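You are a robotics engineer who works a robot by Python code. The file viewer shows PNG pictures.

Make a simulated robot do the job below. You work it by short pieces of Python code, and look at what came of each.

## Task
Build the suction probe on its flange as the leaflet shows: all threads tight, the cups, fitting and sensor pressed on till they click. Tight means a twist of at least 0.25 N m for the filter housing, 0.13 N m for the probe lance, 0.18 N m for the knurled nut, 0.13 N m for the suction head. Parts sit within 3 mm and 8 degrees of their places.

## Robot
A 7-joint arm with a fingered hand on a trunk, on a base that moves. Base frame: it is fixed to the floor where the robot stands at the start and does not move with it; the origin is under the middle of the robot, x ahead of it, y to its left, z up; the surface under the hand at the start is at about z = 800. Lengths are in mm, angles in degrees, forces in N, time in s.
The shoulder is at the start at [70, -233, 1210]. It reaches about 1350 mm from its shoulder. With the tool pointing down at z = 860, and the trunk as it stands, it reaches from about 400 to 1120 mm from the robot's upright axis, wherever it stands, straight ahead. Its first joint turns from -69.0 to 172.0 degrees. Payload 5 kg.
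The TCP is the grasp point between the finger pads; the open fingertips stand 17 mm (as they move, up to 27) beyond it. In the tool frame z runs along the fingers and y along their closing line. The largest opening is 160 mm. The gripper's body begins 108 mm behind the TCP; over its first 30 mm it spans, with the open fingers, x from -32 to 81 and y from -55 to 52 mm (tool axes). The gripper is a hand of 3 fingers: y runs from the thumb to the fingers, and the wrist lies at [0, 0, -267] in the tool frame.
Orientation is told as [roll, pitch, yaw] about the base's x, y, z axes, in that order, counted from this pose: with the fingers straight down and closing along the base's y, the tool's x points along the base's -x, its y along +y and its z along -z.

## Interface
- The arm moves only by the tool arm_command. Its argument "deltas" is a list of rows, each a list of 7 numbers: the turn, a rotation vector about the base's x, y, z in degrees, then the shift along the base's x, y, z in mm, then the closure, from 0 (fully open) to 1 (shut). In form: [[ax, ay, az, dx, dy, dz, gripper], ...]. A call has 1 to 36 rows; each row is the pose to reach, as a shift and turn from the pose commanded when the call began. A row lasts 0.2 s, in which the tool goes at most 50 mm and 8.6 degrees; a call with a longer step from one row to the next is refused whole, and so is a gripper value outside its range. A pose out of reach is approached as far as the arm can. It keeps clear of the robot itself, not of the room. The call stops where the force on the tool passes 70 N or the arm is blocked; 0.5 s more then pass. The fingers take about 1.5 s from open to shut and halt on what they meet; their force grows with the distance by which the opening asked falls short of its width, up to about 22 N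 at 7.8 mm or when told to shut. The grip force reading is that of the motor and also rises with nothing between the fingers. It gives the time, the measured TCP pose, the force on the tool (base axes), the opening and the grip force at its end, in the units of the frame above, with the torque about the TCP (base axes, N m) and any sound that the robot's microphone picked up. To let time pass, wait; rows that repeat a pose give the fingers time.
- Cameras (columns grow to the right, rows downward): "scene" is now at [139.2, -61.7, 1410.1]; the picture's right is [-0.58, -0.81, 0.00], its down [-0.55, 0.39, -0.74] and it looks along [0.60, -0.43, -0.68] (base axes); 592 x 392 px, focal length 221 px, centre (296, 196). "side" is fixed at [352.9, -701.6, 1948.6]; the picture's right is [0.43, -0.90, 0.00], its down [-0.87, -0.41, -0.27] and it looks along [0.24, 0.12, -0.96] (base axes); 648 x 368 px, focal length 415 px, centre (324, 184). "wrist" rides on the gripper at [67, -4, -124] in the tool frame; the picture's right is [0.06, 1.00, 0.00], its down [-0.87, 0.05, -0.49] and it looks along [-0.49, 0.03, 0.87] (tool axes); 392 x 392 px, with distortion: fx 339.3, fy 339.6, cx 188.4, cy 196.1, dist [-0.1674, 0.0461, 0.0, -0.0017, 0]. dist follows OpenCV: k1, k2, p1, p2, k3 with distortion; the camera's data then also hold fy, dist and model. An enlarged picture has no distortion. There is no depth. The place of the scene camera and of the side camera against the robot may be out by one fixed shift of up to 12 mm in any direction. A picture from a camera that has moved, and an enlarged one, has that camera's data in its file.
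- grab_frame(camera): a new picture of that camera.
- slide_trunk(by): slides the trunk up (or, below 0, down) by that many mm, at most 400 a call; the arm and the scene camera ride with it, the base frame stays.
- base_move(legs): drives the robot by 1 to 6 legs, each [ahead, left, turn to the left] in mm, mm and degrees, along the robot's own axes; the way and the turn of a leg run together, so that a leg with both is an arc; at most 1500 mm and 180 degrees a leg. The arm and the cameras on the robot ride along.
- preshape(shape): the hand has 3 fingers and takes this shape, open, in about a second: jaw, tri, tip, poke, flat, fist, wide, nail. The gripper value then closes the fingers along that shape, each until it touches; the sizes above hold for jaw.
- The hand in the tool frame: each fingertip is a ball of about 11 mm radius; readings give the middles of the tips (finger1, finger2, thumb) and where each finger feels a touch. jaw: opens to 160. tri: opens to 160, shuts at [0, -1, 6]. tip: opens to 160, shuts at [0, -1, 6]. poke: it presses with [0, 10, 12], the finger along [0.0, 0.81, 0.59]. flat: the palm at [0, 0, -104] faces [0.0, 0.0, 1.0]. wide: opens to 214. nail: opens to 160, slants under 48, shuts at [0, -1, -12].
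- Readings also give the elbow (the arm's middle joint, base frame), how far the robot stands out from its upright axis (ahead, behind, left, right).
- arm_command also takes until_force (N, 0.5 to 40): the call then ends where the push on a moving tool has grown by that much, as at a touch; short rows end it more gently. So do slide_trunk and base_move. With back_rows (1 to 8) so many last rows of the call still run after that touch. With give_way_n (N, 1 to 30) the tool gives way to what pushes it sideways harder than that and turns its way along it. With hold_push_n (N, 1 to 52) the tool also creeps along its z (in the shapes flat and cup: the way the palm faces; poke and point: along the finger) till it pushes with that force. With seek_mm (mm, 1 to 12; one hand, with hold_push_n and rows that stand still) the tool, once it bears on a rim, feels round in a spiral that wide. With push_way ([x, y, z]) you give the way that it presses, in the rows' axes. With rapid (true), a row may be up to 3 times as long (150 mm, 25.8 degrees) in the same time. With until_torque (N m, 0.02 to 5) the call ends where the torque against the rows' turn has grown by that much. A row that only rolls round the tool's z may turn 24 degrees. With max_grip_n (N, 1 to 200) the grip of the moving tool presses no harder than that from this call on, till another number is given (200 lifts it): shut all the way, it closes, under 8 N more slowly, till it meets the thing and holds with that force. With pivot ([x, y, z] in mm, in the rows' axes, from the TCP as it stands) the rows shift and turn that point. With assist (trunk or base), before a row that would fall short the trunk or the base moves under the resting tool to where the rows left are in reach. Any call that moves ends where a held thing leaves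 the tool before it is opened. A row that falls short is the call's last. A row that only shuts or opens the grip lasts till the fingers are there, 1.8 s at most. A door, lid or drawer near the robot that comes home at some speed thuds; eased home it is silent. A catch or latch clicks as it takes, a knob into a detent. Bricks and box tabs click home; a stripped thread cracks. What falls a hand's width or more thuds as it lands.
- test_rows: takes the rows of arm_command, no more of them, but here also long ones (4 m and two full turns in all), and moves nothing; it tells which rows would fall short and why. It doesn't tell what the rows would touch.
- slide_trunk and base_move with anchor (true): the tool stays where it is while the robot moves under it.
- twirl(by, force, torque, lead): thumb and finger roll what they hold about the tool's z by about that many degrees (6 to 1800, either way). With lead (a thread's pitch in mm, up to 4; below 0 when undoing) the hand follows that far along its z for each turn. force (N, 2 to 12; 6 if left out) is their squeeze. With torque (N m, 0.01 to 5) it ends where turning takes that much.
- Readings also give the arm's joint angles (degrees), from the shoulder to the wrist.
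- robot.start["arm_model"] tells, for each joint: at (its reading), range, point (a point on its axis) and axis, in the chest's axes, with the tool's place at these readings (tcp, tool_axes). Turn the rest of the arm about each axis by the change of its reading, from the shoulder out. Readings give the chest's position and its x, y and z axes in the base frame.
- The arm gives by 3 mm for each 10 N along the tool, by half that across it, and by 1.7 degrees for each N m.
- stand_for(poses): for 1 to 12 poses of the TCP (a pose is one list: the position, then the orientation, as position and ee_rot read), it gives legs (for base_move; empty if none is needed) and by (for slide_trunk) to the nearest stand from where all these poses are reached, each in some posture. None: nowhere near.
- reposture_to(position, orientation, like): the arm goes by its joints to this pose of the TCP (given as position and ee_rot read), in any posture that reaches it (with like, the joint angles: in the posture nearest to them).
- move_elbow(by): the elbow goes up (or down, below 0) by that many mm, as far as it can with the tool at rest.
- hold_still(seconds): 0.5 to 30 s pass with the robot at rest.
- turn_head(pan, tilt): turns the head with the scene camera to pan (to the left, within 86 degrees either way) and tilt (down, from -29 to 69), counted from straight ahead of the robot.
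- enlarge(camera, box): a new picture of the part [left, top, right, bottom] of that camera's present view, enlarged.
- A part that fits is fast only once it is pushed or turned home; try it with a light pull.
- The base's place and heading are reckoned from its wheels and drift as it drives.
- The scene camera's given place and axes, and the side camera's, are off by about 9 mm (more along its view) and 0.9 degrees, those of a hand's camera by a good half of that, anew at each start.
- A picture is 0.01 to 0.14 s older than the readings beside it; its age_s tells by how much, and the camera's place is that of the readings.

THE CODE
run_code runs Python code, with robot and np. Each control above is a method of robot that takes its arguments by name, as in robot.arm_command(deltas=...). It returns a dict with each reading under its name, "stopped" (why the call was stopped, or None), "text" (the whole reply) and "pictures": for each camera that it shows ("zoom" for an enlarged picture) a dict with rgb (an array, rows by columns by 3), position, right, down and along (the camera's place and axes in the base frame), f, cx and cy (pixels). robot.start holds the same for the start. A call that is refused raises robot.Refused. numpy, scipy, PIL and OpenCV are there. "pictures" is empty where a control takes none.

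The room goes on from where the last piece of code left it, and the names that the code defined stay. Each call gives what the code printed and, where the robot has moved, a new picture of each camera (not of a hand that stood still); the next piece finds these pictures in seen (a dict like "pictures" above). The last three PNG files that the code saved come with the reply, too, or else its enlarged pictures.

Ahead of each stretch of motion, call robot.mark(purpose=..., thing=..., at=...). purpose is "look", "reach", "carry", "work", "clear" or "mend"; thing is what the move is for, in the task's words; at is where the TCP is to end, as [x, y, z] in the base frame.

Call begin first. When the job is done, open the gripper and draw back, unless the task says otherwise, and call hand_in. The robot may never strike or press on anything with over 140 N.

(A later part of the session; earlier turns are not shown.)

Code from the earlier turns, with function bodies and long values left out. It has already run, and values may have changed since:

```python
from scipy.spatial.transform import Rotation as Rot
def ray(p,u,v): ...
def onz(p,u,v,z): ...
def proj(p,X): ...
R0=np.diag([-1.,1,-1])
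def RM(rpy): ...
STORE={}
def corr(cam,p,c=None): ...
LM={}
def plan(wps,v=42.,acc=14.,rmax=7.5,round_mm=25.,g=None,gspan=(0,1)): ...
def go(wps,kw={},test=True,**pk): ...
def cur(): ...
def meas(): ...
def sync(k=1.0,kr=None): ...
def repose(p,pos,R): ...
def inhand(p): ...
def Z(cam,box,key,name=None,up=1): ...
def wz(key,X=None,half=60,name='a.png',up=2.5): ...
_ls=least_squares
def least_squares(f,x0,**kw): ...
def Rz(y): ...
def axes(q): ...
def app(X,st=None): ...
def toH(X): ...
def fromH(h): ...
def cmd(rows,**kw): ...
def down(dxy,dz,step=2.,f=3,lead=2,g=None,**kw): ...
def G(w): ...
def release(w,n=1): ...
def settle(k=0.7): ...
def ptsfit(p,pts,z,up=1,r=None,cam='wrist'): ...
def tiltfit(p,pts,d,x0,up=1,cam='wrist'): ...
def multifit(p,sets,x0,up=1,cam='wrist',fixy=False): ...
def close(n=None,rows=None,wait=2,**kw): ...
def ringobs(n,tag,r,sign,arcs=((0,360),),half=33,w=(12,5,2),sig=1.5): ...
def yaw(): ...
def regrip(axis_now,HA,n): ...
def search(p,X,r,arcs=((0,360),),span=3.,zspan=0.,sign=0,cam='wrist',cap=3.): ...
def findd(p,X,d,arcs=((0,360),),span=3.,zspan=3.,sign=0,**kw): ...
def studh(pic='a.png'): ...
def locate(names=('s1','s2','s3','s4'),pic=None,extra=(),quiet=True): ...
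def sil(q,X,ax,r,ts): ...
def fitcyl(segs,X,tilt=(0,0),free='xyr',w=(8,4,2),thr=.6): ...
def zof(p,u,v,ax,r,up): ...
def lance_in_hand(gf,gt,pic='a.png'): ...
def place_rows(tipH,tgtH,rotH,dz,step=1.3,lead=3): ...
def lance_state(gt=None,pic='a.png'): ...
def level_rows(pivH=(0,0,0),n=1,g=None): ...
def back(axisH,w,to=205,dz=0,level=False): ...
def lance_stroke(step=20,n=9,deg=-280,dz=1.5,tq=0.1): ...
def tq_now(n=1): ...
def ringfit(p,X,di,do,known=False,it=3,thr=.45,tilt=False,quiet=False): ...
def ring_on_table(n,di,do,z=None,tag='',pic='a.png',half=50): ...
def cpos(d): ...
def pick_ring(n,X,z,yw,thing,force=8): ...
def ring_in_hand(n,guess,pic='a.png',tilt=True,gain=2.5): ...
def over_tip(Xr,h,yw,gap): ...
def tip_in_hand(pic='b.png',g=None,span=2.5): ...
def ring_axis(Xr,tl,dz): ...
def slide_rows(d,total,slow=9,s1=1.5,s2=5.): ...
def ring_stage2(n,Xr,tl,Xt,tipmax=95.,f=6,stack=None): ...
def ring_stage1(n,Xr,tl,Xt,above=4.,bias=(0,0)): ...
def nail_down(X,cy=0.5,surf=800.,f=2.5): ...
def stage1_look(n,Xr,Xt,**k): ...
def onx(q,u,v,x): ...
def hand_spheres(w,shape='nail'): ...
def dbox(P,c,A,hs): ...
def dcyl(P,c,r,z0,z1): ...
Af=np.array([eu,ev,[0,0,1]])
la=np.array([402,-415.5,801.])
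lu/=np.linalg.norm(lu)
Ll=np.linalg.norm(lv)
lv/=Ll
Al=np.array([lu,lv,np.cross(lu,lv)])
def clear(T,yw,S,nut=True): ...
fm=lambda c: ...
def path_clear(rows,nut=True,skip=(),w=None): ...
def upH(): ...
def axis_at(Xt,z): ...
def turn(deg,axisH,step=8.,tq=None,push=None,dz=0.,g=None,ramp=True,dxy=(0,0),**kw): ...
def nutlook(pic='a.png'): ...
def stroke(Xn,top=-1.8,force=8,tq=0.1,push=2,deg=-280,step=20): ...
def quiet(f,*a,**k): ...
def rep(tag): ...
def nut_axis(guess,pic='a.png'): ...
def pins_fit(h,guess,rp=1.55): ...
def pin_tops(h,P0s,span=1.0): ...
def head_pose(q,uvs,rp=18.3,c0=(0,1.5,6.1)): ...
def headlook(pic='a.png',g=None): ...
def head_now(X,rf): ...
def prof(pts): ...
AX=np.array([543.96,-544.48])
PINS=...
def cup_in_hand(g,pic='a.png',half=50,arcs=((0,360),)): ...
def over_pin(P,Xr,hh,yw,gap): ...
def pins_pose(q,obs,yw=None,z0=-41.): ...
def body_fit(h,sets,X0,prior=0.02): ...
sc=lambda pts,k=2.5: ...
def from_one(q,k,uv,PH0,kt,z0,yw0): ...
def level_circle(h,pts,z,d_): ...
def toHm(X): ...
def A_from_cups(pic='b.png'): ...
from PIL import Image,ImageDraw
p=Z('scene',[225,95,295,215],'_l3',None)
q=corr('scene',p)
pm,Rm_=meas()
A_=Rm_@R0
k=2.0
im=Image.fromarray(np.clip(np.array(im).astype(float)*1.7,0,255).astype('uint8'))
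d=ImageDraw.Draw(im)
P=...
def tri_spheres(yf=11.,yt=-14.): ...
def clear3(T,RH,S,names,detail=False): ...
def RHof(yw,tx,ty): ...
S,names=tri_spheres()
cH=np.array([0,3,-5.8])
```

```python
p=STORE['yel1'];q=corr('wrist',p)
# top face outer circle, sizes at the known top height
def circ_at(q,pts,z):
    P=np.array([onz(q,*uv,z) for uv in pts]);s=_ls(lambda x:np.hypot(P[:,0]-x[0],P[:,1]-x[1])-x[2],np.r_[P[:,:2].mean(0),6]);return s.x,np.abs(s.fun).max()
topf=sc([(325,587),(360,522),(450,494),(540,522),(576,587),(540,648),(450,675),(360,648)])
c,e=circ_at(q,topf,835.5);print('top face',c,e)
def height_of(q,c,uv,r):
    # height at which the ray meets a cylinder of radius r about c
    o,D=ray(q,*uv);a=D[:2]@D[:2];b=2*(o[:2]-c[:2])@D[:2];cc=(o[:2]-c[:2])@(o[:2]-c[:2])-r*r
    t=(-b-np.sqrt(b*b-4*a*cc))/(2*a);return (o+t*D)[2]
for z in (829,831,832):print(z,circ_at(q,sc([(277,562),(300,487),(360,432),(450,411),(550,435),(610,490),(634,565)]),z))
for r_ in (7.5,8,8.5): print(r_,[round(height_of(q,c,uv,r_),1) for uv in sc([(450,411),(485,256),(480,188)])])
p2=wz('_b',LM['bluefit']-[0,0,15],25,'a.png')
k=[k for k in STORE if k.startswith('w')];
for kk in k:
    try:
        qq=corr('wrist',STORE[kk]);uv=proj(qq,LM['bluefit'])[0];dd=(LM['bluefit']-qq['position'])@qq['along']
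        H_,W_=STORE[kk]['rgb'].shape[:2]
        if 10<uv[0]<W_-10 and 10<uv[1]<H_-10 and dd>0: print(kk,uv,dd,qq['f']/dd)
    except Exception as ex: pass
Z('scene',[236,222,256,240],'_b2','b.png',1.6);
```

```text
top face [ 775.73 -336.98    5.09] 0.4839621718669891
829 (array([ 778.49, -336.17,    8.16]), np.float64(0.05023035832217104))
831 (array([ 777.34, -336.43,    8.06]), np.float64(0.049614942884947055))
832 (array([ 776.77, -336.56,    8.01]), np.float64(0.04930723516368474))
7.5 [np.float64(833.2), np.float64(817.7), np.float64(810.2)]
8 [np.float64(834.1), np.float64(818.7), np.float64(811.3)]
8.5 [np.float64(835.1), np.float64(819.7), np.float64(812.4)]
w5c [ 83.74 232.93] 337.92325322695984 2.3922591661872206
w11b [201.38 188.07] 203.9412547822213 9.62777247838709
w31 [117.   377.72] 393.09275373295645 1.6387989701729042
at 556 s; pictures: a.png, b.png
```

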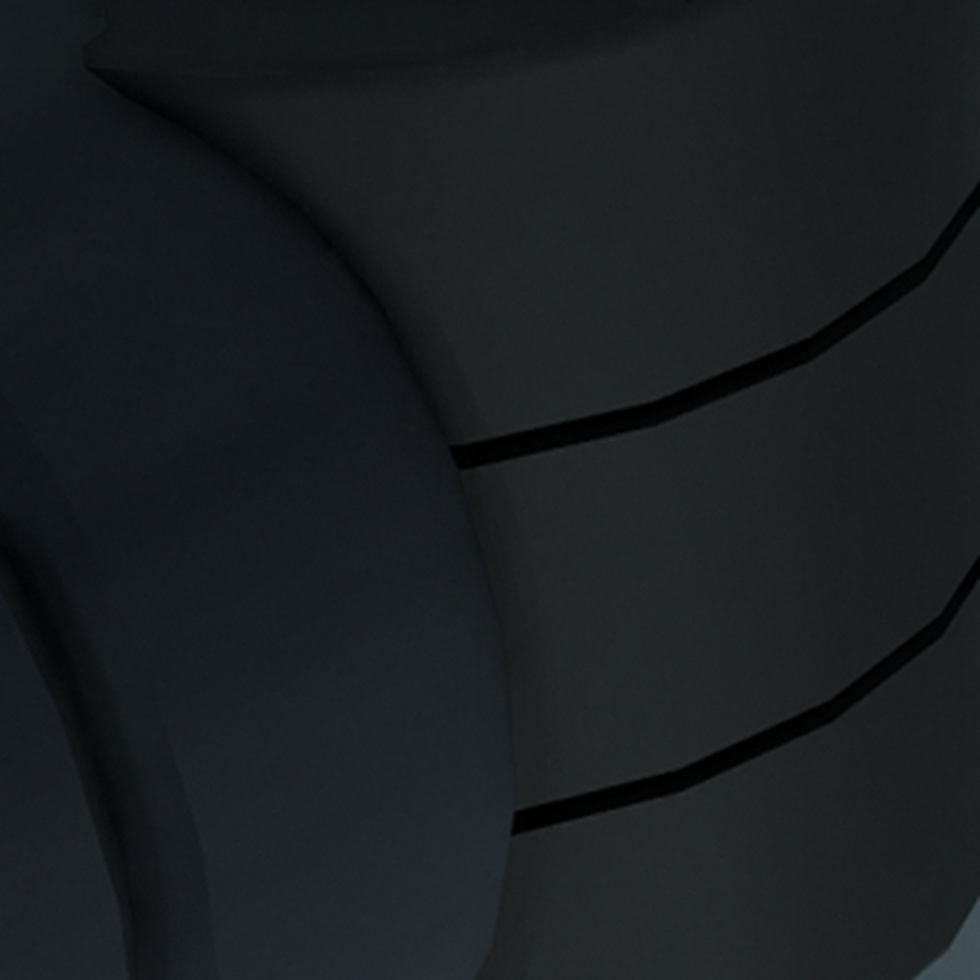

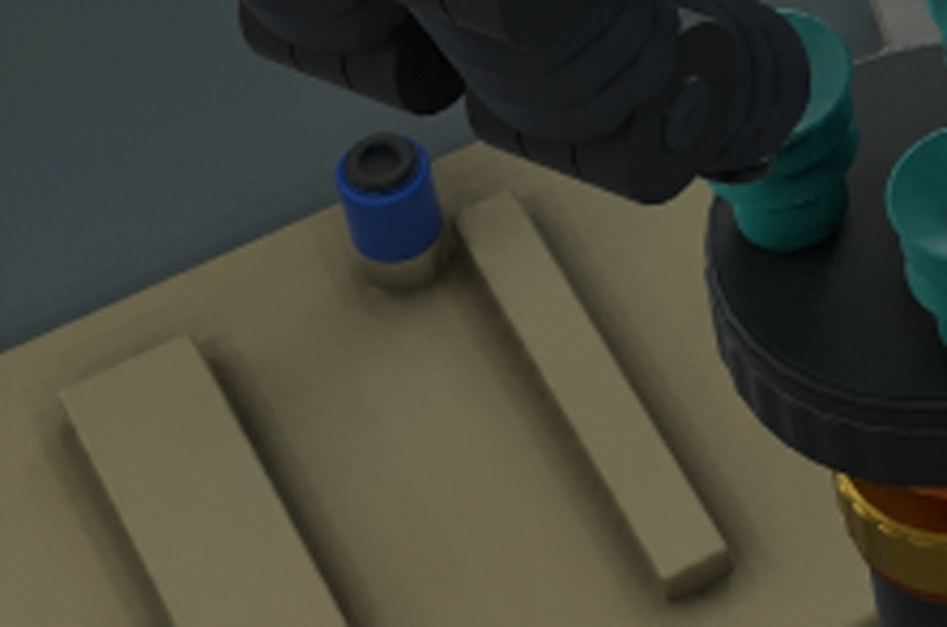

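```python
def sv(p,name,k=2.5,gain=1.5):
    im=Image.fromarray(np.clip(p['rgb']*float(gain),0,255).astype('uint8'));im.resize((int(im.size[0]*k),int(im.size[1]*k)),Image.LANCZOS).save(name)
sv(STORE['w11b'],'a.png');sv(STORE['yel2'],'b.png')
q=corr('scene',STORE['_b2'])
for z in (813,815,817):
    print(z,[np.round(onz(q,u/1.6,v/1.6,z),1) for u,v in ((457,217),(507,190),(727,548),(668,580))])
print('foot',onz(q,672/1.6,599/1.6,808.3),'fit top',onz(q,380/1.6,157/1.6,833.6))
```

```text
813 [array([ 760.5, -593.8,  813. ]), array([ 758.9, -603.5,  813. ]), array([ 671.8, -582. ,  813. ]), array([ 674. , -571.2,  813. ])]
815 [array([ 759. , -593.1,  815. ]), array([ 757.4, -602.7,  815. ]), array([ 670.6, -581.2,  815. ]), array([ 672.7, -570.5,  815. ])]
817 [array([ 757.4, -592.3,  817. ]), array([ 755.9, -602. ,  817. ]), array([ 669.3, -580.5,  817. ]), array([ 671.4, -569.8,  817. ])]
foot [ 673.56 -570.97  808.3 ] fit top [ 765.   -584.92  833.6 ]
at 556 s; pictures: a.png, b.png
```

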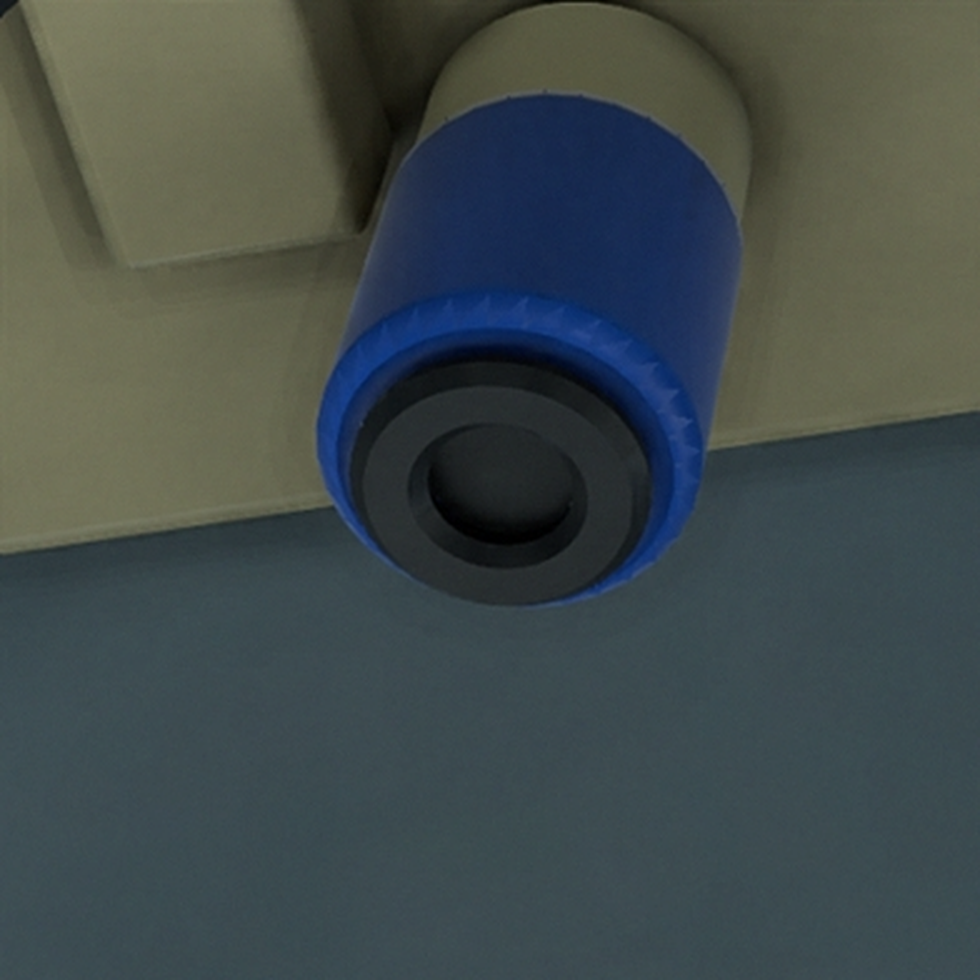

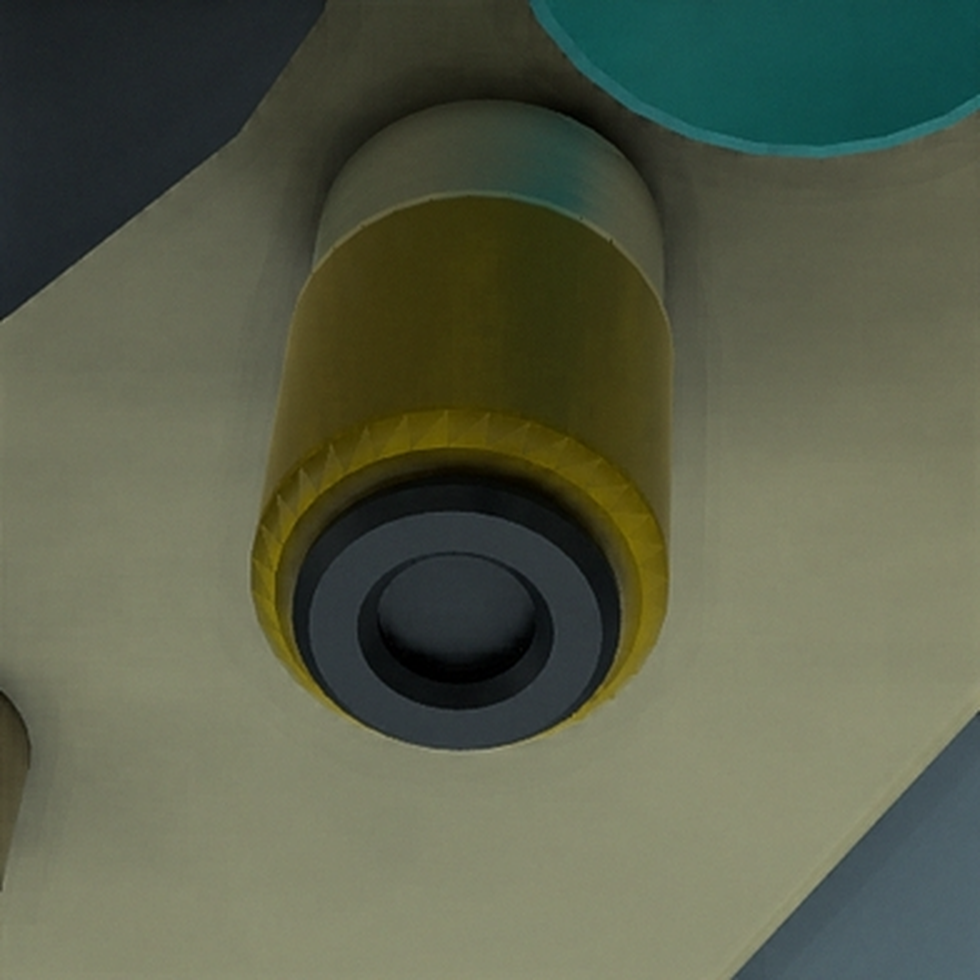

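```python
q1=corr('wrist',STORE['yel1']);q2=corr('wrist',STORE['yel2']);qb=corr('wrist',STORE['w11b'])
top2=sc([(308,627),(350,546),(455,511),(560,546),(603,627),(560,713),(455,749),(350,710)])
bod2=sc([(251,575),(275,497),(350,432),(455,408),(560,434),(635,495),(669,575)])
low2=sc([(312,273),(370,218),(470,193),(560,209),(630,257),(668,320)])
bot2=sc([(328,190),(380,128),(480,99),(580,120),(640,170)])
for z in (833,834,835,836): print(z,circ_at(q1,topf,z)[0],circ_at(q2,top2,z)[0])
for nm,pts,zs in (('body',bod2,(830,832,834)),('low',low2,(814,816,818)),('bot',bot2,(807,809,811))):
    for z in zs: print(nm,z,circ_at(q2,pts,z))
topb=sc([(363,490),(400,420),(490,386),(590,418),(634,497),(600,575),(505,605),(405,570)])
bodb=sc([(317,440),(345,355),(410,305),(490,291),(590,312),(670,375),(704,465)])
lowb=sc([(410,152),(470,110),(550,93),(630,108),(700,158),(739,222)])
botb=sc([(432,90),(480,30),(565,2),(660,20),(725,72),(750,135)])
for nm,pts,zs in (('top',topb,(832,833.6,835)),('body',bodb,(828,830,832)),('low',lowb,(814,816,818)),('bot',botb,(807,809,811))):
    for z in zs: print('B',nm,z,circ_at(qb,pts,z))
```

```text
833 [ 777.18 -336.65    5.17] [ 777.81 -335.93    5.61]
834 [ 776.6  -336.78    5.14] [ 777.08 -336.11    5.56]
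835 [ 776.02 -336.91    5.11] [ 776.34 -336.28    5.52]
836 [ 775.44 -337.04    5.08] [ 775.61 -336.46    5.47]
body 830 (array([ 777.76, -335.98,    8.07]), np.float64(0.07135962200979229))
body 832 (array([ 776.33, -336.33,    7.95]), np.float64(0.07025788722681003))
body 834 (array([ 774.9 , -336.67,    7.82]), np.float64(0.06915615245030704))
low 814 (array([ 777.79, -336.12,    8.11]), np.float64(0.04146898914595276))
low 816 (array([ 776.52, -336.42,    8.  ]), np.float64(0.04089912715754718))
low 818 (array([ 775.25, -336.73,    7.89]), np.float64(0.04032926516701707))
bot 807 (array([ 776.86, -336.36,    7.69]), np.float64(0.05055174600819967))
bot 809 (array([ 775.66, -336.64,    7.58]), np.float64(0.049888948124060306))
bot 811 (array([ 774.46, -336.93,    7.48]), np.float64(0.04922615023922283))
B top 832 (array([ 766.09, -583.35,    5.69]), np.float64(0.16674279514926926))
B top 833.6 (array([ 765.16, -582.54,    5.64]), np.float64(0.16514755680781334))
B top 835 (array([ 764.34, -581.83,    5.59]), np.float64(0.16375172325913834))
B body 828 (array([ 766.44, -583.78,    8.25]), np.float64(0.08266755117122138))
B body 830 (array([ 765.29, -582.79,    8.15]), np.float64(0.08170203711967261))
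B body 832 (array([ 764.14, -581.79,    8.05]), np.float64(0.08073652306535983))
B low 814 (array([ 765.52, -583.  ,    8.14]), np.float64(0.07202756639595265))
B low 816 (array([ 764.47, -582.09,    8.05]), np.float64(0.0712499008345091))
B low 818 (array([ 763.41, -581.17,    7.97]), np.float64(0.07047223526343238))
B bot 807 (array([ 764.54, -582.23,    7.52]), np.float64(0.02522921557591129))
B bot 809 (array([ 763.54, -581.36,    7.44]), np.float64(0.024966740016704847))
B bot 811 (array([ 762.54, -580.49,    7.36]), np.float64(0.024704264456610225))
at 556 s; pictures: none, as the robot has not moved
```

```python
def rpy_of(RH): return Rot.from_matrix(RH).as_euler('xyz',degrees=True)
RHb=RHof(-83,-6.5,6);rb=rpy_of(RHb);print(rb)
LM['bluefit']=np.array([764.3,-581.9,835.0])
Tg=np.r_[LM['bluefit'][:2],807.7+17.5]-RHb@cH;print(Tg)
T=Tg+[0,0,36]
wps=[((640,-550,1105),rpy_of(RHof(-15,0,0))),((735,-575,1000),rpy_of(RHof(-65,-4,4))),(T+[0,0,35],rb),(T,rb)]
rows=plan(wps,g=G(26));print(len(rows))
# is the pose at the pin reachable too?
Ta=np.r_[LM['air'][:2],854]-RHb@cH
p0,R=cur();rv=np.degrees(Rot.from_matrix(RM(rb)@R.T).as_rotvec())
print(robot.test_rows(deltas=[list(r_) for r_ in rows]+[list(np.r_[rv,Tg-p0,1]),list(np.r_[rv,Ta+[100,-12,25]-p0,1]),list(np.r_[rv,Ta-p0,1])])['text'])
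robot.mark(purpose='reach',thing='blue fitting',at=list(np.round(Tg,1)))
r=go(wps,g=G(26))
p=wz('blue1',LM['bluefit']-[0,0,10],45,'a.png')
```

```text
[ -6.03  -6.49 -82.66]
[ 761.86 -581.52  831.24]
17
every row is in reach
fingertips at the last pose, as now bent (base frame): [[570.0, -478.0, 851.0], [573.0, -508.0, 855.0], [522.0, -499.0, 859.0]]
time: 560.2 | position: [760.8, -581.8, 869.9] | ee_rot: [-5.9, -6.5, -82.2] | wrist_force: [-0.9, -0.4, 0.3] | ft_torque: [-0.03, -0.03, 0.02] | grip_width: 26.8 | grasp_force: 0.0 | fingertips: [[15.8, 23.6, 7.2], [-14.6, 24.0, 6.0], [-0.6, -24.9, 5.7]] | joint angles: [96.5, 29.7, -124.2, 90.1, -67.9, 4.2, 132.0] | elbow: [502.5, -771.4, 1442.7] | joints allow a turn about the tool's z of: [40.0, -310.0]
   meas-cmd [-1.06 -0.28  2.66] [ 0.   -0.13  0.47] stopped: None
at 560 s; pictures: scene, wrist, side, a.png
```

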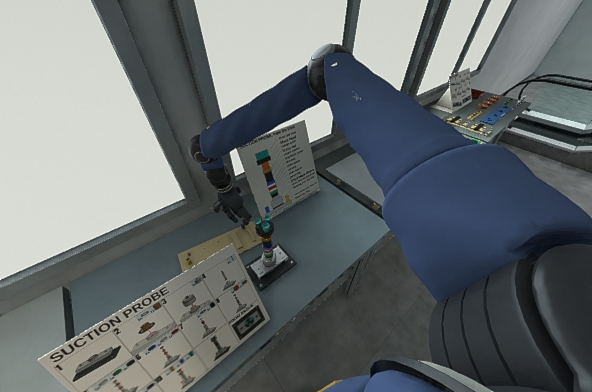

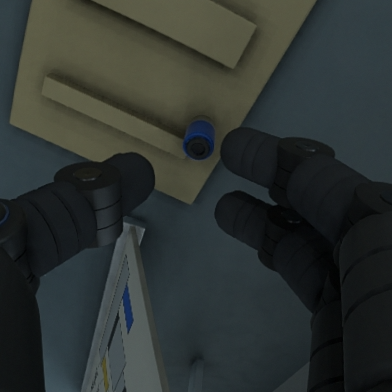

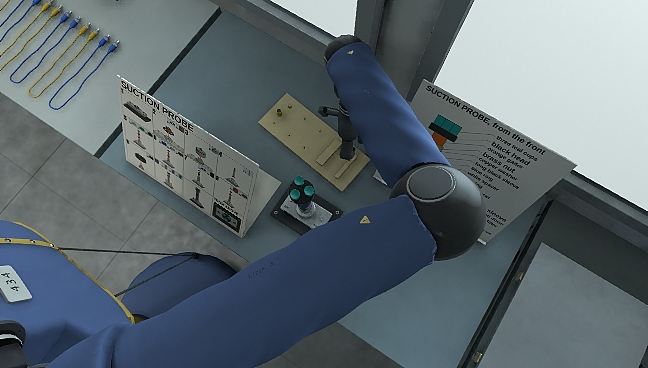

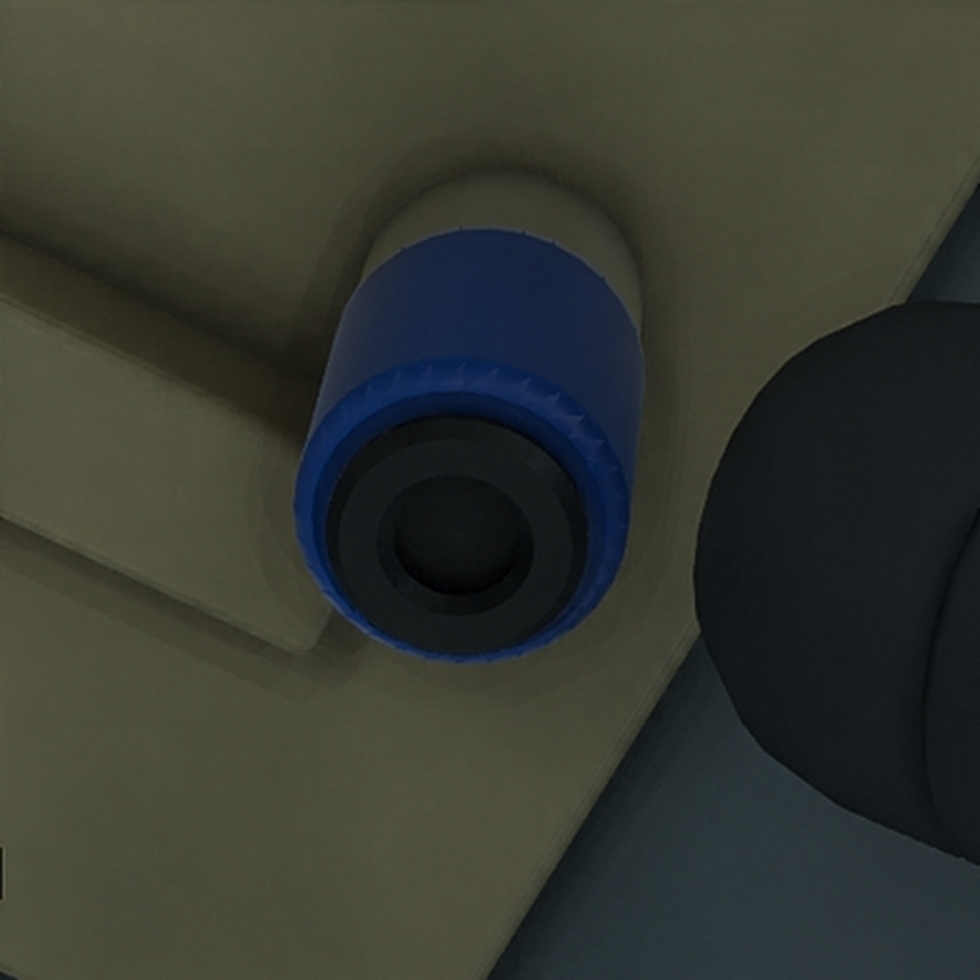

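```python
def part_fit(q,sets,X0,free_tilt=False,n0=np.array([0,0,1.]),zprior=None):
    """sets: (height over the foot, diameter, pts); returns foot centre, axis"""
    o=q['position']
    def f(x):
        n=n0/n0[2]+np.array([x[3],x[4],0]);n/=np.linalg.norm(n);out=[]
        for hz,d_,pts in sets:
            c=x[:3]+n*hz
            for uv in pts:
                D=ray(q,*uv)[1];P=o+D*((c-o)@n)/(D@n);out.append(np.linalg.norm(P-c)-d_/2)
        return np.r_[out,x[3:]*(0.05 if free_tilt else 300),0 if zprior is None else (x[2]-zprior[0])*zprior[1]]
    s=_ls(f,np.r_[X0,0,0]);n=n0/n0[2]+np.r_[s.x[3:],0];n/=np.linalg.norm(n)
    print('foot',s.x[:3],'axis deg',np.degrees(n[:2]),'res',np.abs(s.fun).max().round(2));return s.x[:3],n
pm,Rm_=meas();q=corr('wrist',repose(p,pm,Rm_))
low=sc([(352,295),(400,250),(480,228),(555,241),(605,279),(640,338)])
bod=sc([(294,505),(315,430),(380,373),(460,355),(550,380),(610,440),(630,520),(600,605),(540,648),(460,662),(375,638),(315,580)])
bot=sc([(368,255),(420,192),(505,166),(590,200),(635,262)])
F,n=part_fit(q,[(8.6,16,low),(24.1,16,bod),(0,15.1,bot)],np.r_[LM['bluefit'][:2],807.7])
F,n=part_fit(q,[(8.6,16,low),(24.1,16,bod),(0,15.1,bot)],np.r_[LM['bluefit'][:2],807.7],True)
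```

```text
foot [ 762.29 -581.38  807.33] axis deg [-0.  0.] res 0.14
foot [ 762.3  -581.3   807.76] axis deg [-0.07  0.4 ] res 0.19
at 560 s; pictures: none, as the robot has not moved
```

```python
sync(1.0,0)
pm,Rm_=meas();RHm=Rm_@R0
Tg=np.array([762.3,-581.35,807.6+17.5])-RHm@cH+[0.3,0,0];print(Tg,Tg-pm)
r=go([(Tg,None)],v=14,acc=7,kw=dict(until_force=5))
p=wz('blue2',fromH(np.array([0,3,-10.])),45,'a.png')
```

```text
[ 760.14 -580.99  831.14] [ -0.66   0.81 -38.76]
time: 562.6 | position: [760.6, -582.1, 832.3] | ee_rot: [-6.0, -6.5, -82.2] | wrist_force: [-0.4, 0.8, 0.4] | ft_torque: [0.01, -0.01, 0.01] | grip_width: 26.7 | grasp_force: 0.0 | fingertips: [[15.8, 23.6, 7.2], [-14.6, 24.0, 6.0], [-0.6, -24.9, 5.7]] | joint angles: [93.3, 28.8, -124.8, 87.9, -65.8, 2.7, 131.3] | elbow: [511.2, -761.6, 1423.8] | joints allow a turn about the tool's z of: [40.0, -310.0] | stopped in row 4: the force on the tool changed by as much as was asked; the commanded pose now lies on the row's line, as far along as the tool got
   meas-cmd [ 0.46 -1.11  1.16] [-0.01 -0.03  0.46] stopped: stopped in row 4: the force on the tool changed by as much as was asked; the commanded pose now lies on the row's line, as far along as the tool got
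at 563 s; pictures: scene, wrist, side, a.png
```

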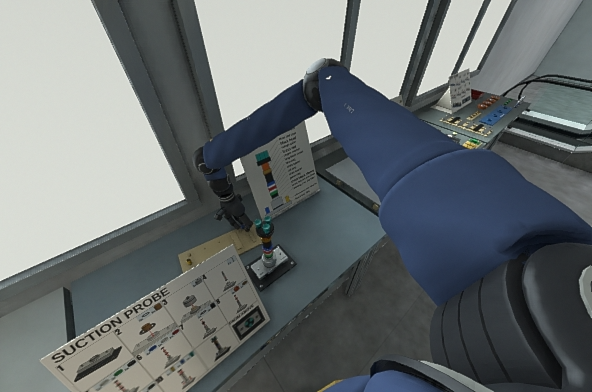

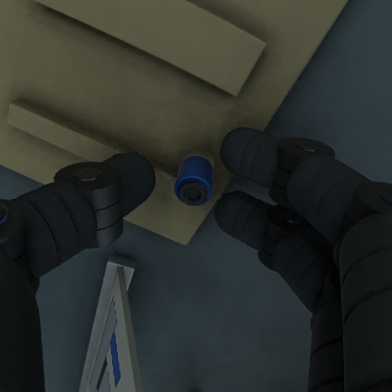

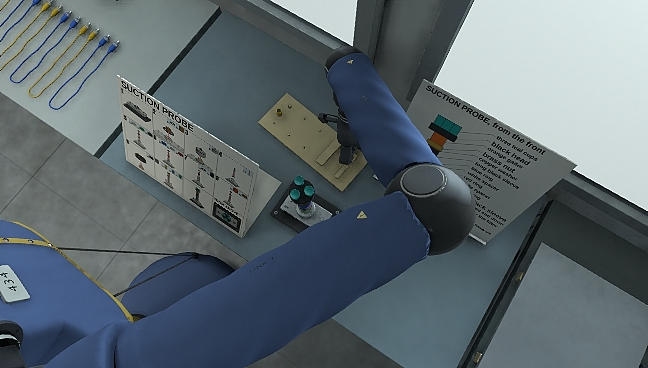

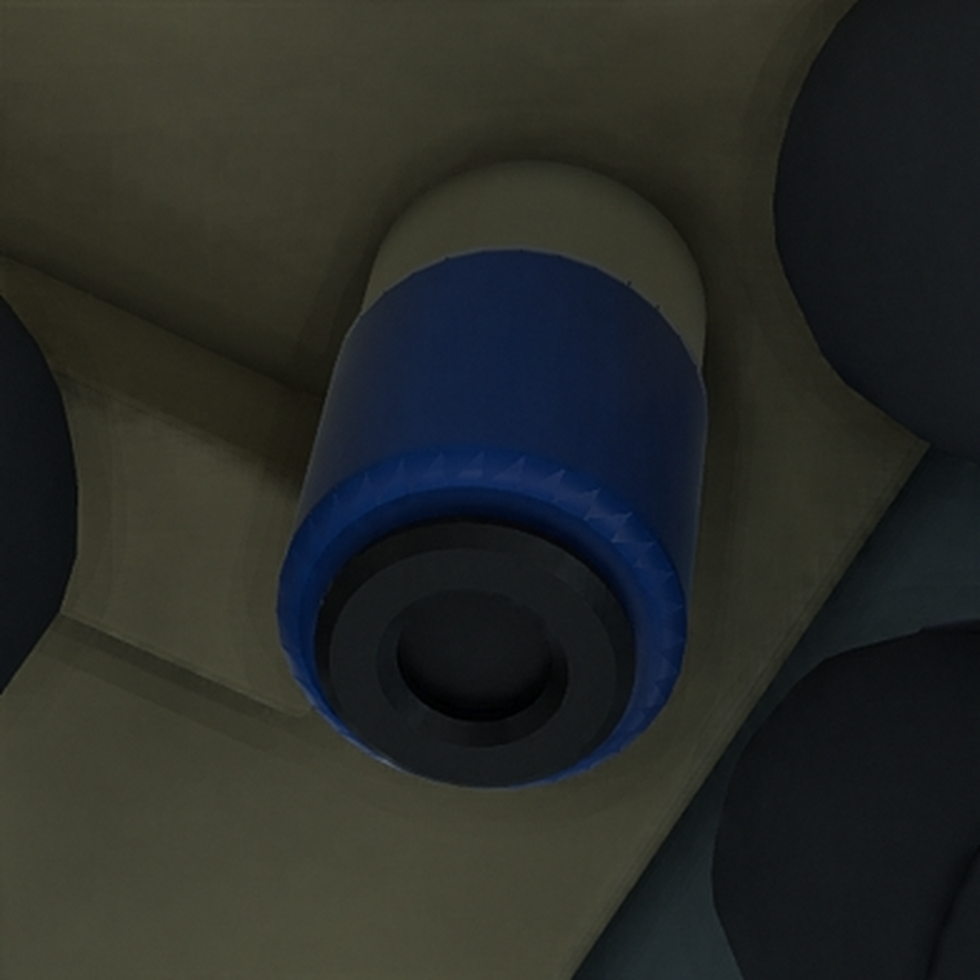

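```python
h=inhand(p);q=corr('wrist',h)
low=sc([(352,326),(400,282),(450,258),(520,249),(600,268),(660,308),(700,370)])
bod=sc([(277,612),(300,530),(370,467),(470,444),(570,467),(650,530),(688,630),(660,715),(590,770),(490,788),(390,768),(305,700)])
bot=sc([(375,262),(430,190),(530,159),(630,188),(690,255),(705,310)])
u=upH();u/=np.linalg.norm(u)
F,n=part_fit(q,[(8.6,16,low),(24.1,16,bod),(0,15.1,bot)],np.array([-2,5,-24.]),n0=u)
t=(-5.8-F[2])/n[2];print('axis at ball height',F+n*t,'height',t)
```

```text
foot [ -1.87   5.14 -24.06] axis deg [ 6.55 -5.84] res 0.16
axis at ball height [ 0.25  3.25 -5.8 ] height 18.47764179414742
at 563 s; pictures: none, as the robot has not moved
```

```python
r=close(8,wait=3)
p=wz('blue3',fromH(np.array([0,3,-10.])),45,'b.png')
robot.mark(purpose='carry',thing='blue fitting',at=[547.3,-495,862])
if sum(1 for t in r['touch'] if t is not None and t!='-')>=3:
    r=cmd([[0,0,0,0,0,z,1.0] for z in (2,6,11,16)],until_force=6)
    p=wz('blue4',fromH(np.array([0,3,-10.])),45,'a.png')
print(r['touch'])
```

```text
time: 564.3 | position: [760.8, -582.2, 832.7] | ee_rot: [-6.0, -6.5, -82.2] | wrist_force: [-0.6, -0.2, 2.8] | mean force: [-0.35, 0.03, 1.71] | ft_torque: [0.0, 0.04, 0.02] | grip_width: 3.3 | grasp_force: 8.5 | fingertips: [[14.3, 9.9, 6.6], [-15.1, 10.4, 6.6], [0.1, -12.9, 3.3]] | touch: [[8.6, 7.3, 7.1], [-7.2, 7.6, 5.0], [-0.1, -5.3, 6.1]] | joint angles: [93.3, 28.8, -124.8, 87.8, -65.8, 2.7, 131.3] | elbow: [511.2, -761.6, 1423.8] | joints allow a turn about the tool's z of: [40.0, -310.0]
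   meas-cmd [ 0.66 -1.21  0.4 ] [-0.01 -0.03  0.46] stopped: None
time: 565.5 | position: [761.9, -580.3, 847.8] | ee_rot: [-5.8, -6.7, -82.2] | wrist_force: [-0.1, 0.6, -0.6] | ft_torque: [-0.01, -0.02, 0.03] | grip_width: 2.9 | grasp_force: 7.6 | fingertips: [[14.3, 9.9, 6.6], [-15.1, 10.4, 6.6], [0.1, -12.9, 3.3]] | touch: [[7.6, 7.9, 7.0], [-6.8, 7.6, 5.0], [0.0, -3.2, 4.0]] | joint angles: [94.2, 29.2, -124.2, 88.6, -66.8, 3.0, 131.5] | elbow: [507.1, -764.4, 1429.8] | joints allow a turn about the tool's z of: [40.0, -310.0]
   meas-cmd [ 1.76  0.69 -0.5 ] [-0.18 -0.25  0.48] stopped: None
[[7.6, 7.9, 7.0], [-6.8, 7.6, 5.0], [0.0, -3.2, 4.0]]
at 566 s; pictures: scene, wrist, side, b.png, a.png
```

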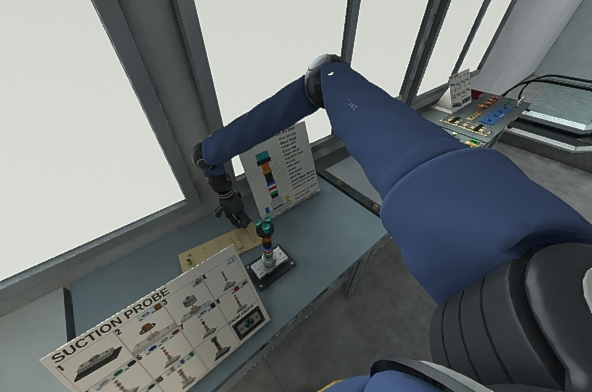

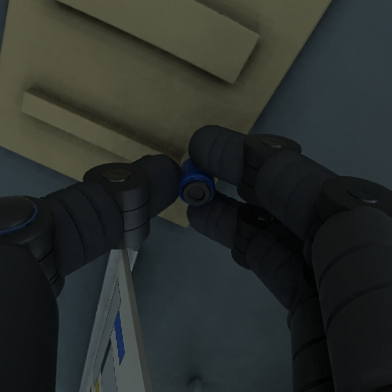

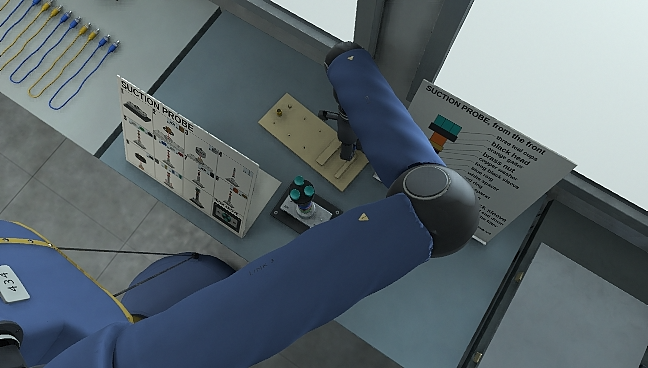

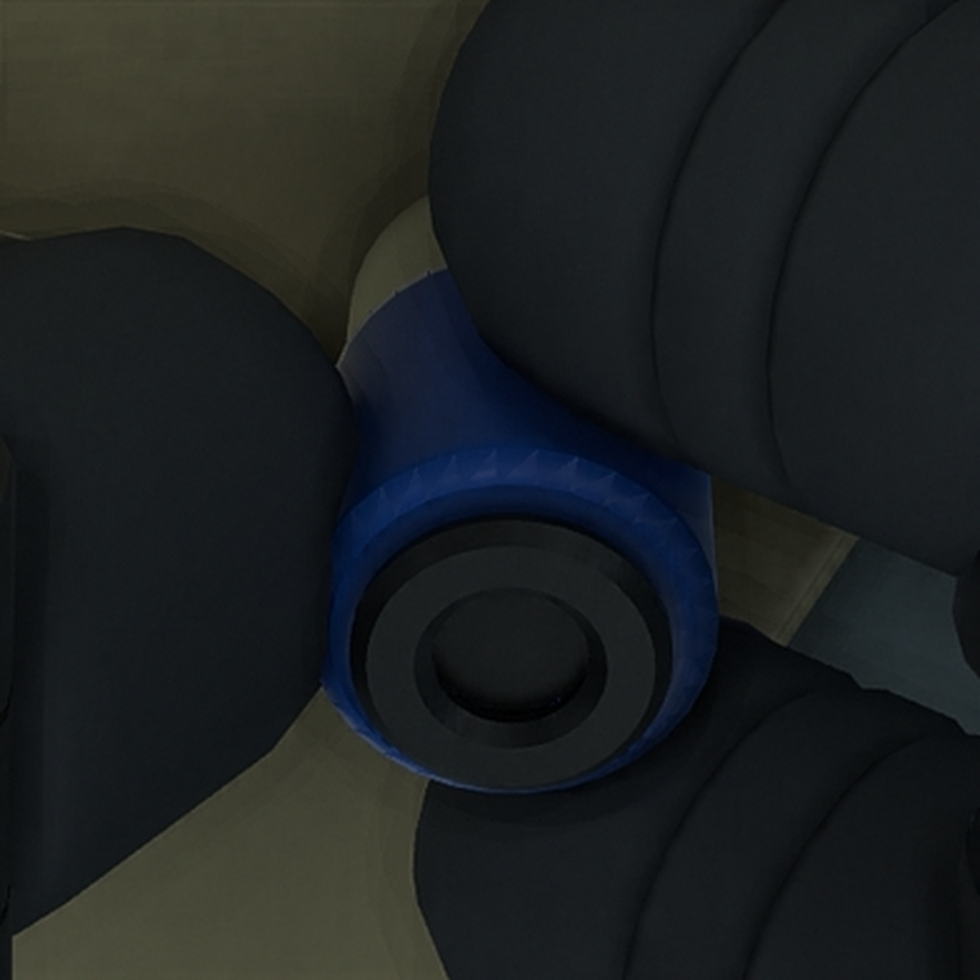

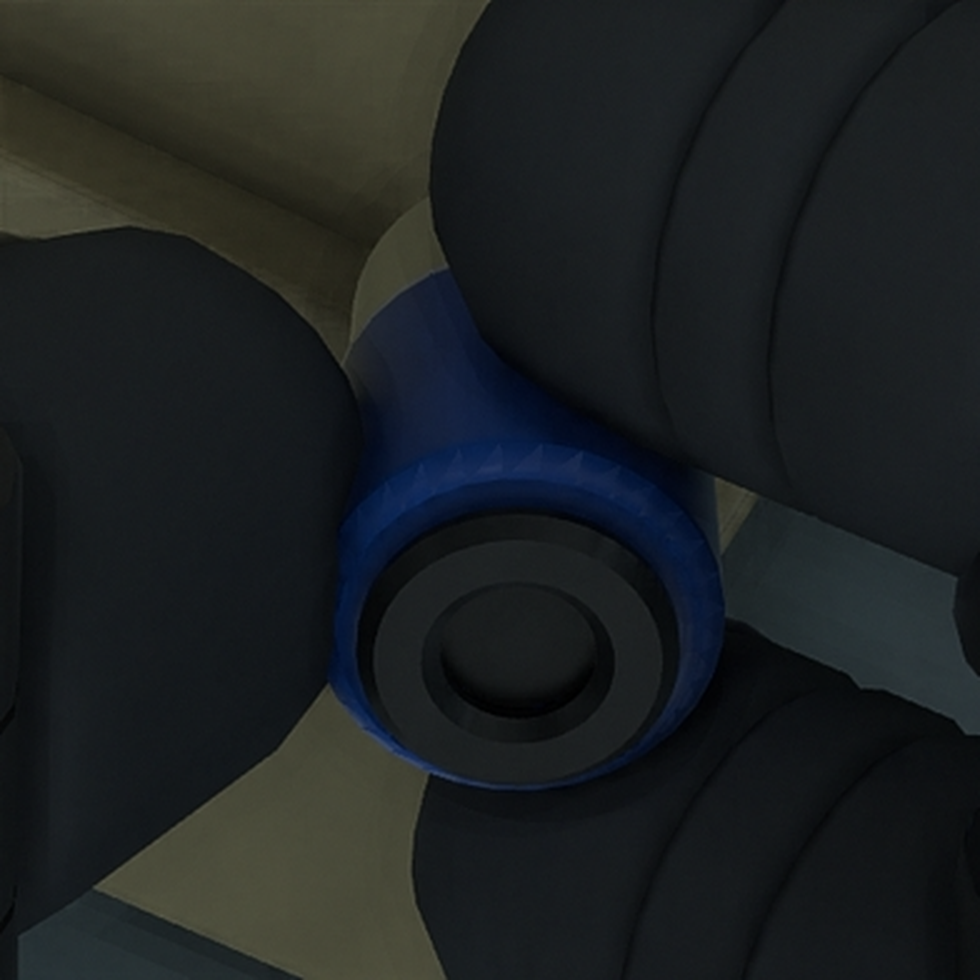

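```python
h=inhand(p);q=corr('wrist',h)
low=sc([(347,353),(370,319),(398,292),(430,274),(447,268)])
bod=sc([(345,520),(390,475),(450,450),(520,442),(600,454),(670,495),(712,555),(724,610),(705,690),(650,750),(590,780),(520,790),(450,782),(390,756),(340,705)])
bot=sc([(354,300),(365,262),(390,226),(425,196)])
topp=sc([(373,665),(405,580),(515,539),(620,575),(663,660),(625,745),(520,783),(415,750)])
u=upH();u/=np.linalg.norm(u);print('up',np.degrees(u[:2]))
F,n=part_fit(q,[(8.6,16,low),(24.1,16,bod),(0,15.1,bot),(27.3,11.0,topp)],np.array([-1,4,-24.]),True,n0=u)
t=(-5.8-F[2])/n[2];print('axis at ball height',F+n*t,'height',t)
```

```text
up [ 6.75 -5.64]
foot [ -1.1    4.56 -24.09] axis deg [ 3.9  -1.23] res 0.13
axis at ball height [ 0.15  4.17 -5.8 ] height 18.33817972804268
at 566 s; pictures: none, as the robot has not moved
```

```python
botH=F.copy();nH=n.copy()
ps=Z('side',[240,150,340,210],'_sd','a.png',1.6);pc=Z('scene',[222,212,282,252],'_sc','b.png',1.7)
for nm,pp,k in (('side',ps,1.6),('scene',pc,1.7)):
    q=corr(nm,pp);print(nm,proj(q,np.array([LM['leafTR']]+[PINS[c]+[0,0,16.7] for c in 'ABC']))*k)
```

```text
side [[217.16 151.28]
 [608.66 298.89]
 [566.93 429.89]
 [705.16 396.66]]
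scene [[167.63 544.43]
 [587.04 169.74]
 [721.49 243.9 ]
 [747.76 110.6 ]]
at 566 s; pictures: a.png, b.png
```

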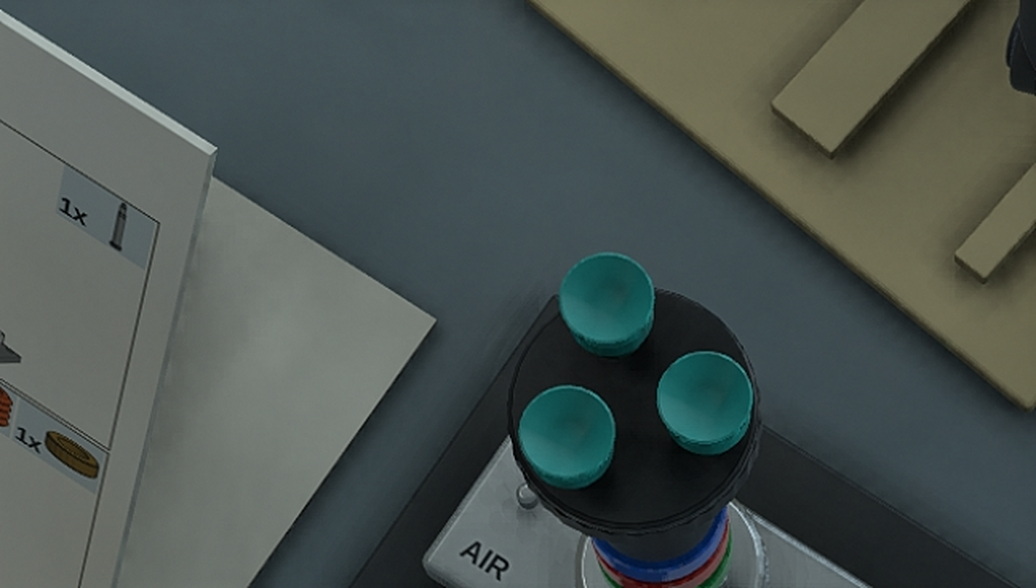

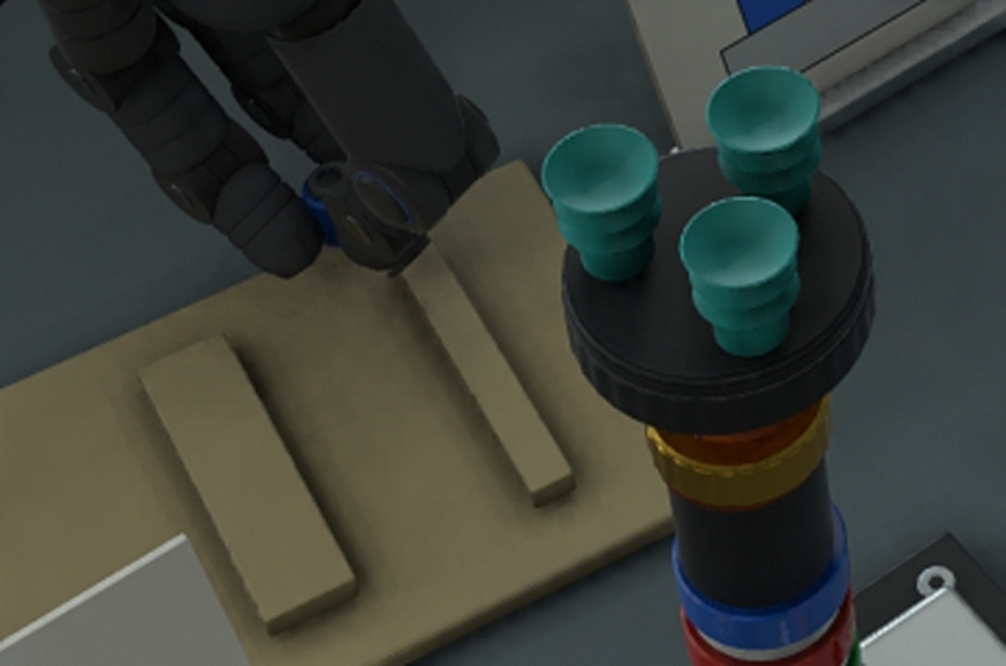

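```python
S,names=tri_spheres(10.3,-13)
for yw in (-86,-83):
  for tx,ty in ((-5,2),(-5.5,3),(-6,3),(-6,4),(-6,5),(-6.5,5)):
    RH=RHof(yw,tx,ty);out=[]
    for zf in (836.5,858):
        T=np.r_[LM['air'][:2],zf]-RH@botH;c=clear3(T,RH,S,names);out.append({k:v[0] for k,v in c.items()})
    print(yw,tx,ty,'part lean',np.degrees((RH@nH)[:2]).round(1),out)
def path3(rows,S,names,extra=None):
    p0,R=cur();prev=np.zeros(6);worst={}
    for r_ in rows:
        for t in (.25,.5,.75,1):
            q=prev*(1-t)+np.array(r_[:6])*t;RH=Rot.from_rotvec(np.radians(q[:3])).as_matrix()@R@R0
            c=clear3(p0+q[3:],RH,S,names)
            for k,v in c.items():
                if k not in worst or v[0]<worst[k][0]: worst[k]=(v[0],v[1],np.round(p0+q[3:]).tolist())
        prev=np.array(r_[:6])
    return worst
```

```text
-86 -5 2 part lean [0.7 1.1] [{'housing': 0.5, 'stack': 6.1, 'head': 2.5, 'block': 5.2, 'leaf': 4.9}, {'housing': 1.1, 'stack': 6.1, 'head': -1.6, 'block': 26.7, 'leaf': -5.8}]
-86 -5.5 3 part lean [1.7 1.7] [{'housing': 0.8, 'stack': 7.4, 'head': 4.7, 'block': 5.0, 'leaf': 7.3}, {'housing': 1.4, 'stack': 7.4, 'head': -0.2, 'block': 26.5, 'leaf': -3.4}]
-86 -6 3 part lean [1.6 2.2] [{'housing': 0.9, 'stack': 8.7, 'head': 6.2, 'block': 4.8, 'leaf': 6.3}, {'housing': 1.6, 'stack': 7.9, 'head': 1.3, 'block': 26.3, 'leaf': -3.3}]
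-86 -6 4 part lean [2.6 2.3] [{'housing': 1.1, 'stack': 8.6, 'head': 6.0, 'block': 4.7, 'leaf': 6.4}, {'housing': 1.7, 'stack': 8.1, 'head': 1.3, 'block': 26.2, 'leaf': -1.0}]
-86 -6 5 part lean [3.6 2.4] [{'housing': 1.2, 'stack': 8.8, 'head': 5.7, 'block': 4.6, 'leaf': 6.8}, {'housing': 1.8, 'stack': 8.2, 'head': 1.1, 'block': 26.1, 'leaf': 1.3}]
-86 -6.5 5 part lean [3.6 2.8] [{'housing': 1.3, 'stack': 10.0, 'head': 6.9, 'block': 4.4, 'leaf': 4.9}, {'housing': 1.9, 'stack': 8.3, 'head': 2.4, 'block': 25.9, 'leaf': 1.4}]
-83 -5 2 part lean [0.6 1.2] [{'housing': 1.1, 'stack': 5.6, 'head': 2.5, 'block': 5.2, 'leaf': 1.4}, {'housing': 1.7, 'stack': 5.6, 'head': -2.2, 'block': 26.7, 'leaf': -9.3}]
-83 -5.5 3 part lean [1.6 1.8] [{'housing': 1.4, 'stack': 6.8, 'head': 4.6, 'block': 5.0, 'leaf': 3.7}, {'housing': 2.0, 'stack': 6.8, 'head': -0.7, 'block': 26.5, 'leaf': -7.0}]
-83 -6 3 part lean [1.5 2.3] [{'housing': 1.6, 'stack': 8.1, 'head': 5.7, 'block': 4.8, 'leaf': 3.8}, {'housing': 2.2, 'stack': 8.1, 'head': 0.8, 'block': 26.3, 'leaf': -6.9}]
-83 -6 4 part lean [2.5 2.4] [{'housing': 1.7, 'stack': 8.2, 'head': 5.4, 'block': 4.7, 'leaf': 5.8}, {'housing': 2.3, 'stack': 8.2, 'head': 0.7, 'block': 26.2, 'leaf': -4.7}]
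-83 -6 5 part lean [3.5 2.5] [{'housing': 1.9, 'stack': 8.2, 'head': 5.2, 'block': 4.6, 'leaf': 5.9}, {'housing': 2.4, 'stack': 8.2, 'head': 0.5, 'block': 26.1, 'leaf': -2.4}]
-83 -6.5 5 part lean [3.4 3. ] [{'housing': 2.0, 'stack': 9.4, 'head': 6.4, 'block': 4.4, 'leaf': 3.9}, {'housing': 2.6, 'stack': 9.0, 'head': 1.8, 'block': 25.9, 'leaf': -2.3}]
at 566 s; pictures: none, as the robot has not moved
```

```python
def tri2(yf,yt):
    S,names=tri_spheres(yf,yt);k=~((names=='cam')&(S[:,3]==19));S=S[k];names=names[k]
    C=[[-72.4+a*0.87*5-b*0.49*5,-4+c*5,133.6+a*0.49*5+b*0.87*5,9] for a in(-1,1) for b in(-1,1) for c in(-1,1)]
    return np.r_[S,C],np.r_[names,['cam']*8]
S,names=tri2(10.3,-13)
RHa=RHof(-85,-6,4.5);ra=rpy_of(RHa)
for zf in (836.5,845,849.5):
    print(zf,clear3(np.r_[LM['air'][:2],zf]-RHa@botH,RHa,S,names))
Th=np.r_[LM['air'][:2],849.7]-RHa@botH;print(Th,np.degrees((RHa@nH)[:2]))
ex=np.array([0.993,-0.116,0])
T1=Th+ex*38+[0,3,3]
wps=[((752,-572,880),None),((690,-520,895),ra),(Th+ex*85+[0,5,10],ra),(T1,ra)]
rows=plan(wps,round_mm=15);print(len(rows),path3(rows,S,names))
for d in (38,30,20,10,5,0): print(d,clear3(Th+ex*d+np.array([0,3,3])*d/38,RHa,S,names))
```

```text
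836.5 {'housing': (1.3, 'fing'), 'stack': (8.6, 'palm'), 'head': (5.6, 'palm'), 'block': (4.6, 'fing'), 'leaf': (6.3, 'wrist')}
845 {'housing': (1.3, 'fing'), 'stack': (8.6, 'palm'), 'head': (1.8, 'palm'), 'block': (13.1, 'fing'), 'leaf': (6.8, 'wrist')}
849.5 {'housing': (1.3, 'fing'), 'stack': (8.6, 'palm'), 'head': (1.3, 'palm'), 'block': (17.6, 'fing'), 'leaf': (4.5, 'cam')}
[ 546.93 -494.14  874.06] [3.07 2.37]
8 {'housing': (13.0, 'thumb', [585.0, -496.0, 877.0]), 'stack': (6.2, 'palm', [585.0, -496.0, 877.0]), 'head': (-0.4, 'palm', [585.0, -496.0, 877.0]), 'block': (22.2, 'fing', [585.0, -496.0, 877.0]), 'leaf': (18.1, 'palm', [585.0, -496.0, 877.0])}
38 {'housing': (13.0, 'thumb'), 'stack': (6.2, 'palm'), 'head': (-0.4, 'palm'), 'block': (22.2, 'fing'), 'leaf': (18.1, 'palm')}
30 {'housing': (11.5, 'thumb'), 'stack': (5.3, 'palm'), 'head': (-1.6, 'palm'), 'block': (20.2, 'fing'), 'leaf': (15.6, 'palm')}
20 {'housing': (10.7, 'thumb'), 'stack': (6.2, 'palm'), 'head': (-1.1, 'palm'), 'block': (19.4, 'fing'), 'leaf': (14.3, 'palm')}
10 {'housing': (5.7, 'fing'), 'stack': (7.3, 'palm'), 'head': (0.1, 'palm'), 'block': (18.6, 'fing'), 'leaf': (10.0, 'wrist')}
5 {'housing': (3.3, 'fing'), 'stack': (7.9, 'palm'), 'head': (0.7, 'palm'), 'block': (18.2, 'fing'), 'leaf': (8.2, 'wrist')}
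0 {'housing': (1.3, 'fing'), 'stack': (8.6, 'palm'), 'head': (1.3, 'palm'), 'block': (17.8, 'fing'), 'leaf': (4.4, 'cam')}
at 566 s; pictures: none, as the robot has not moved
```

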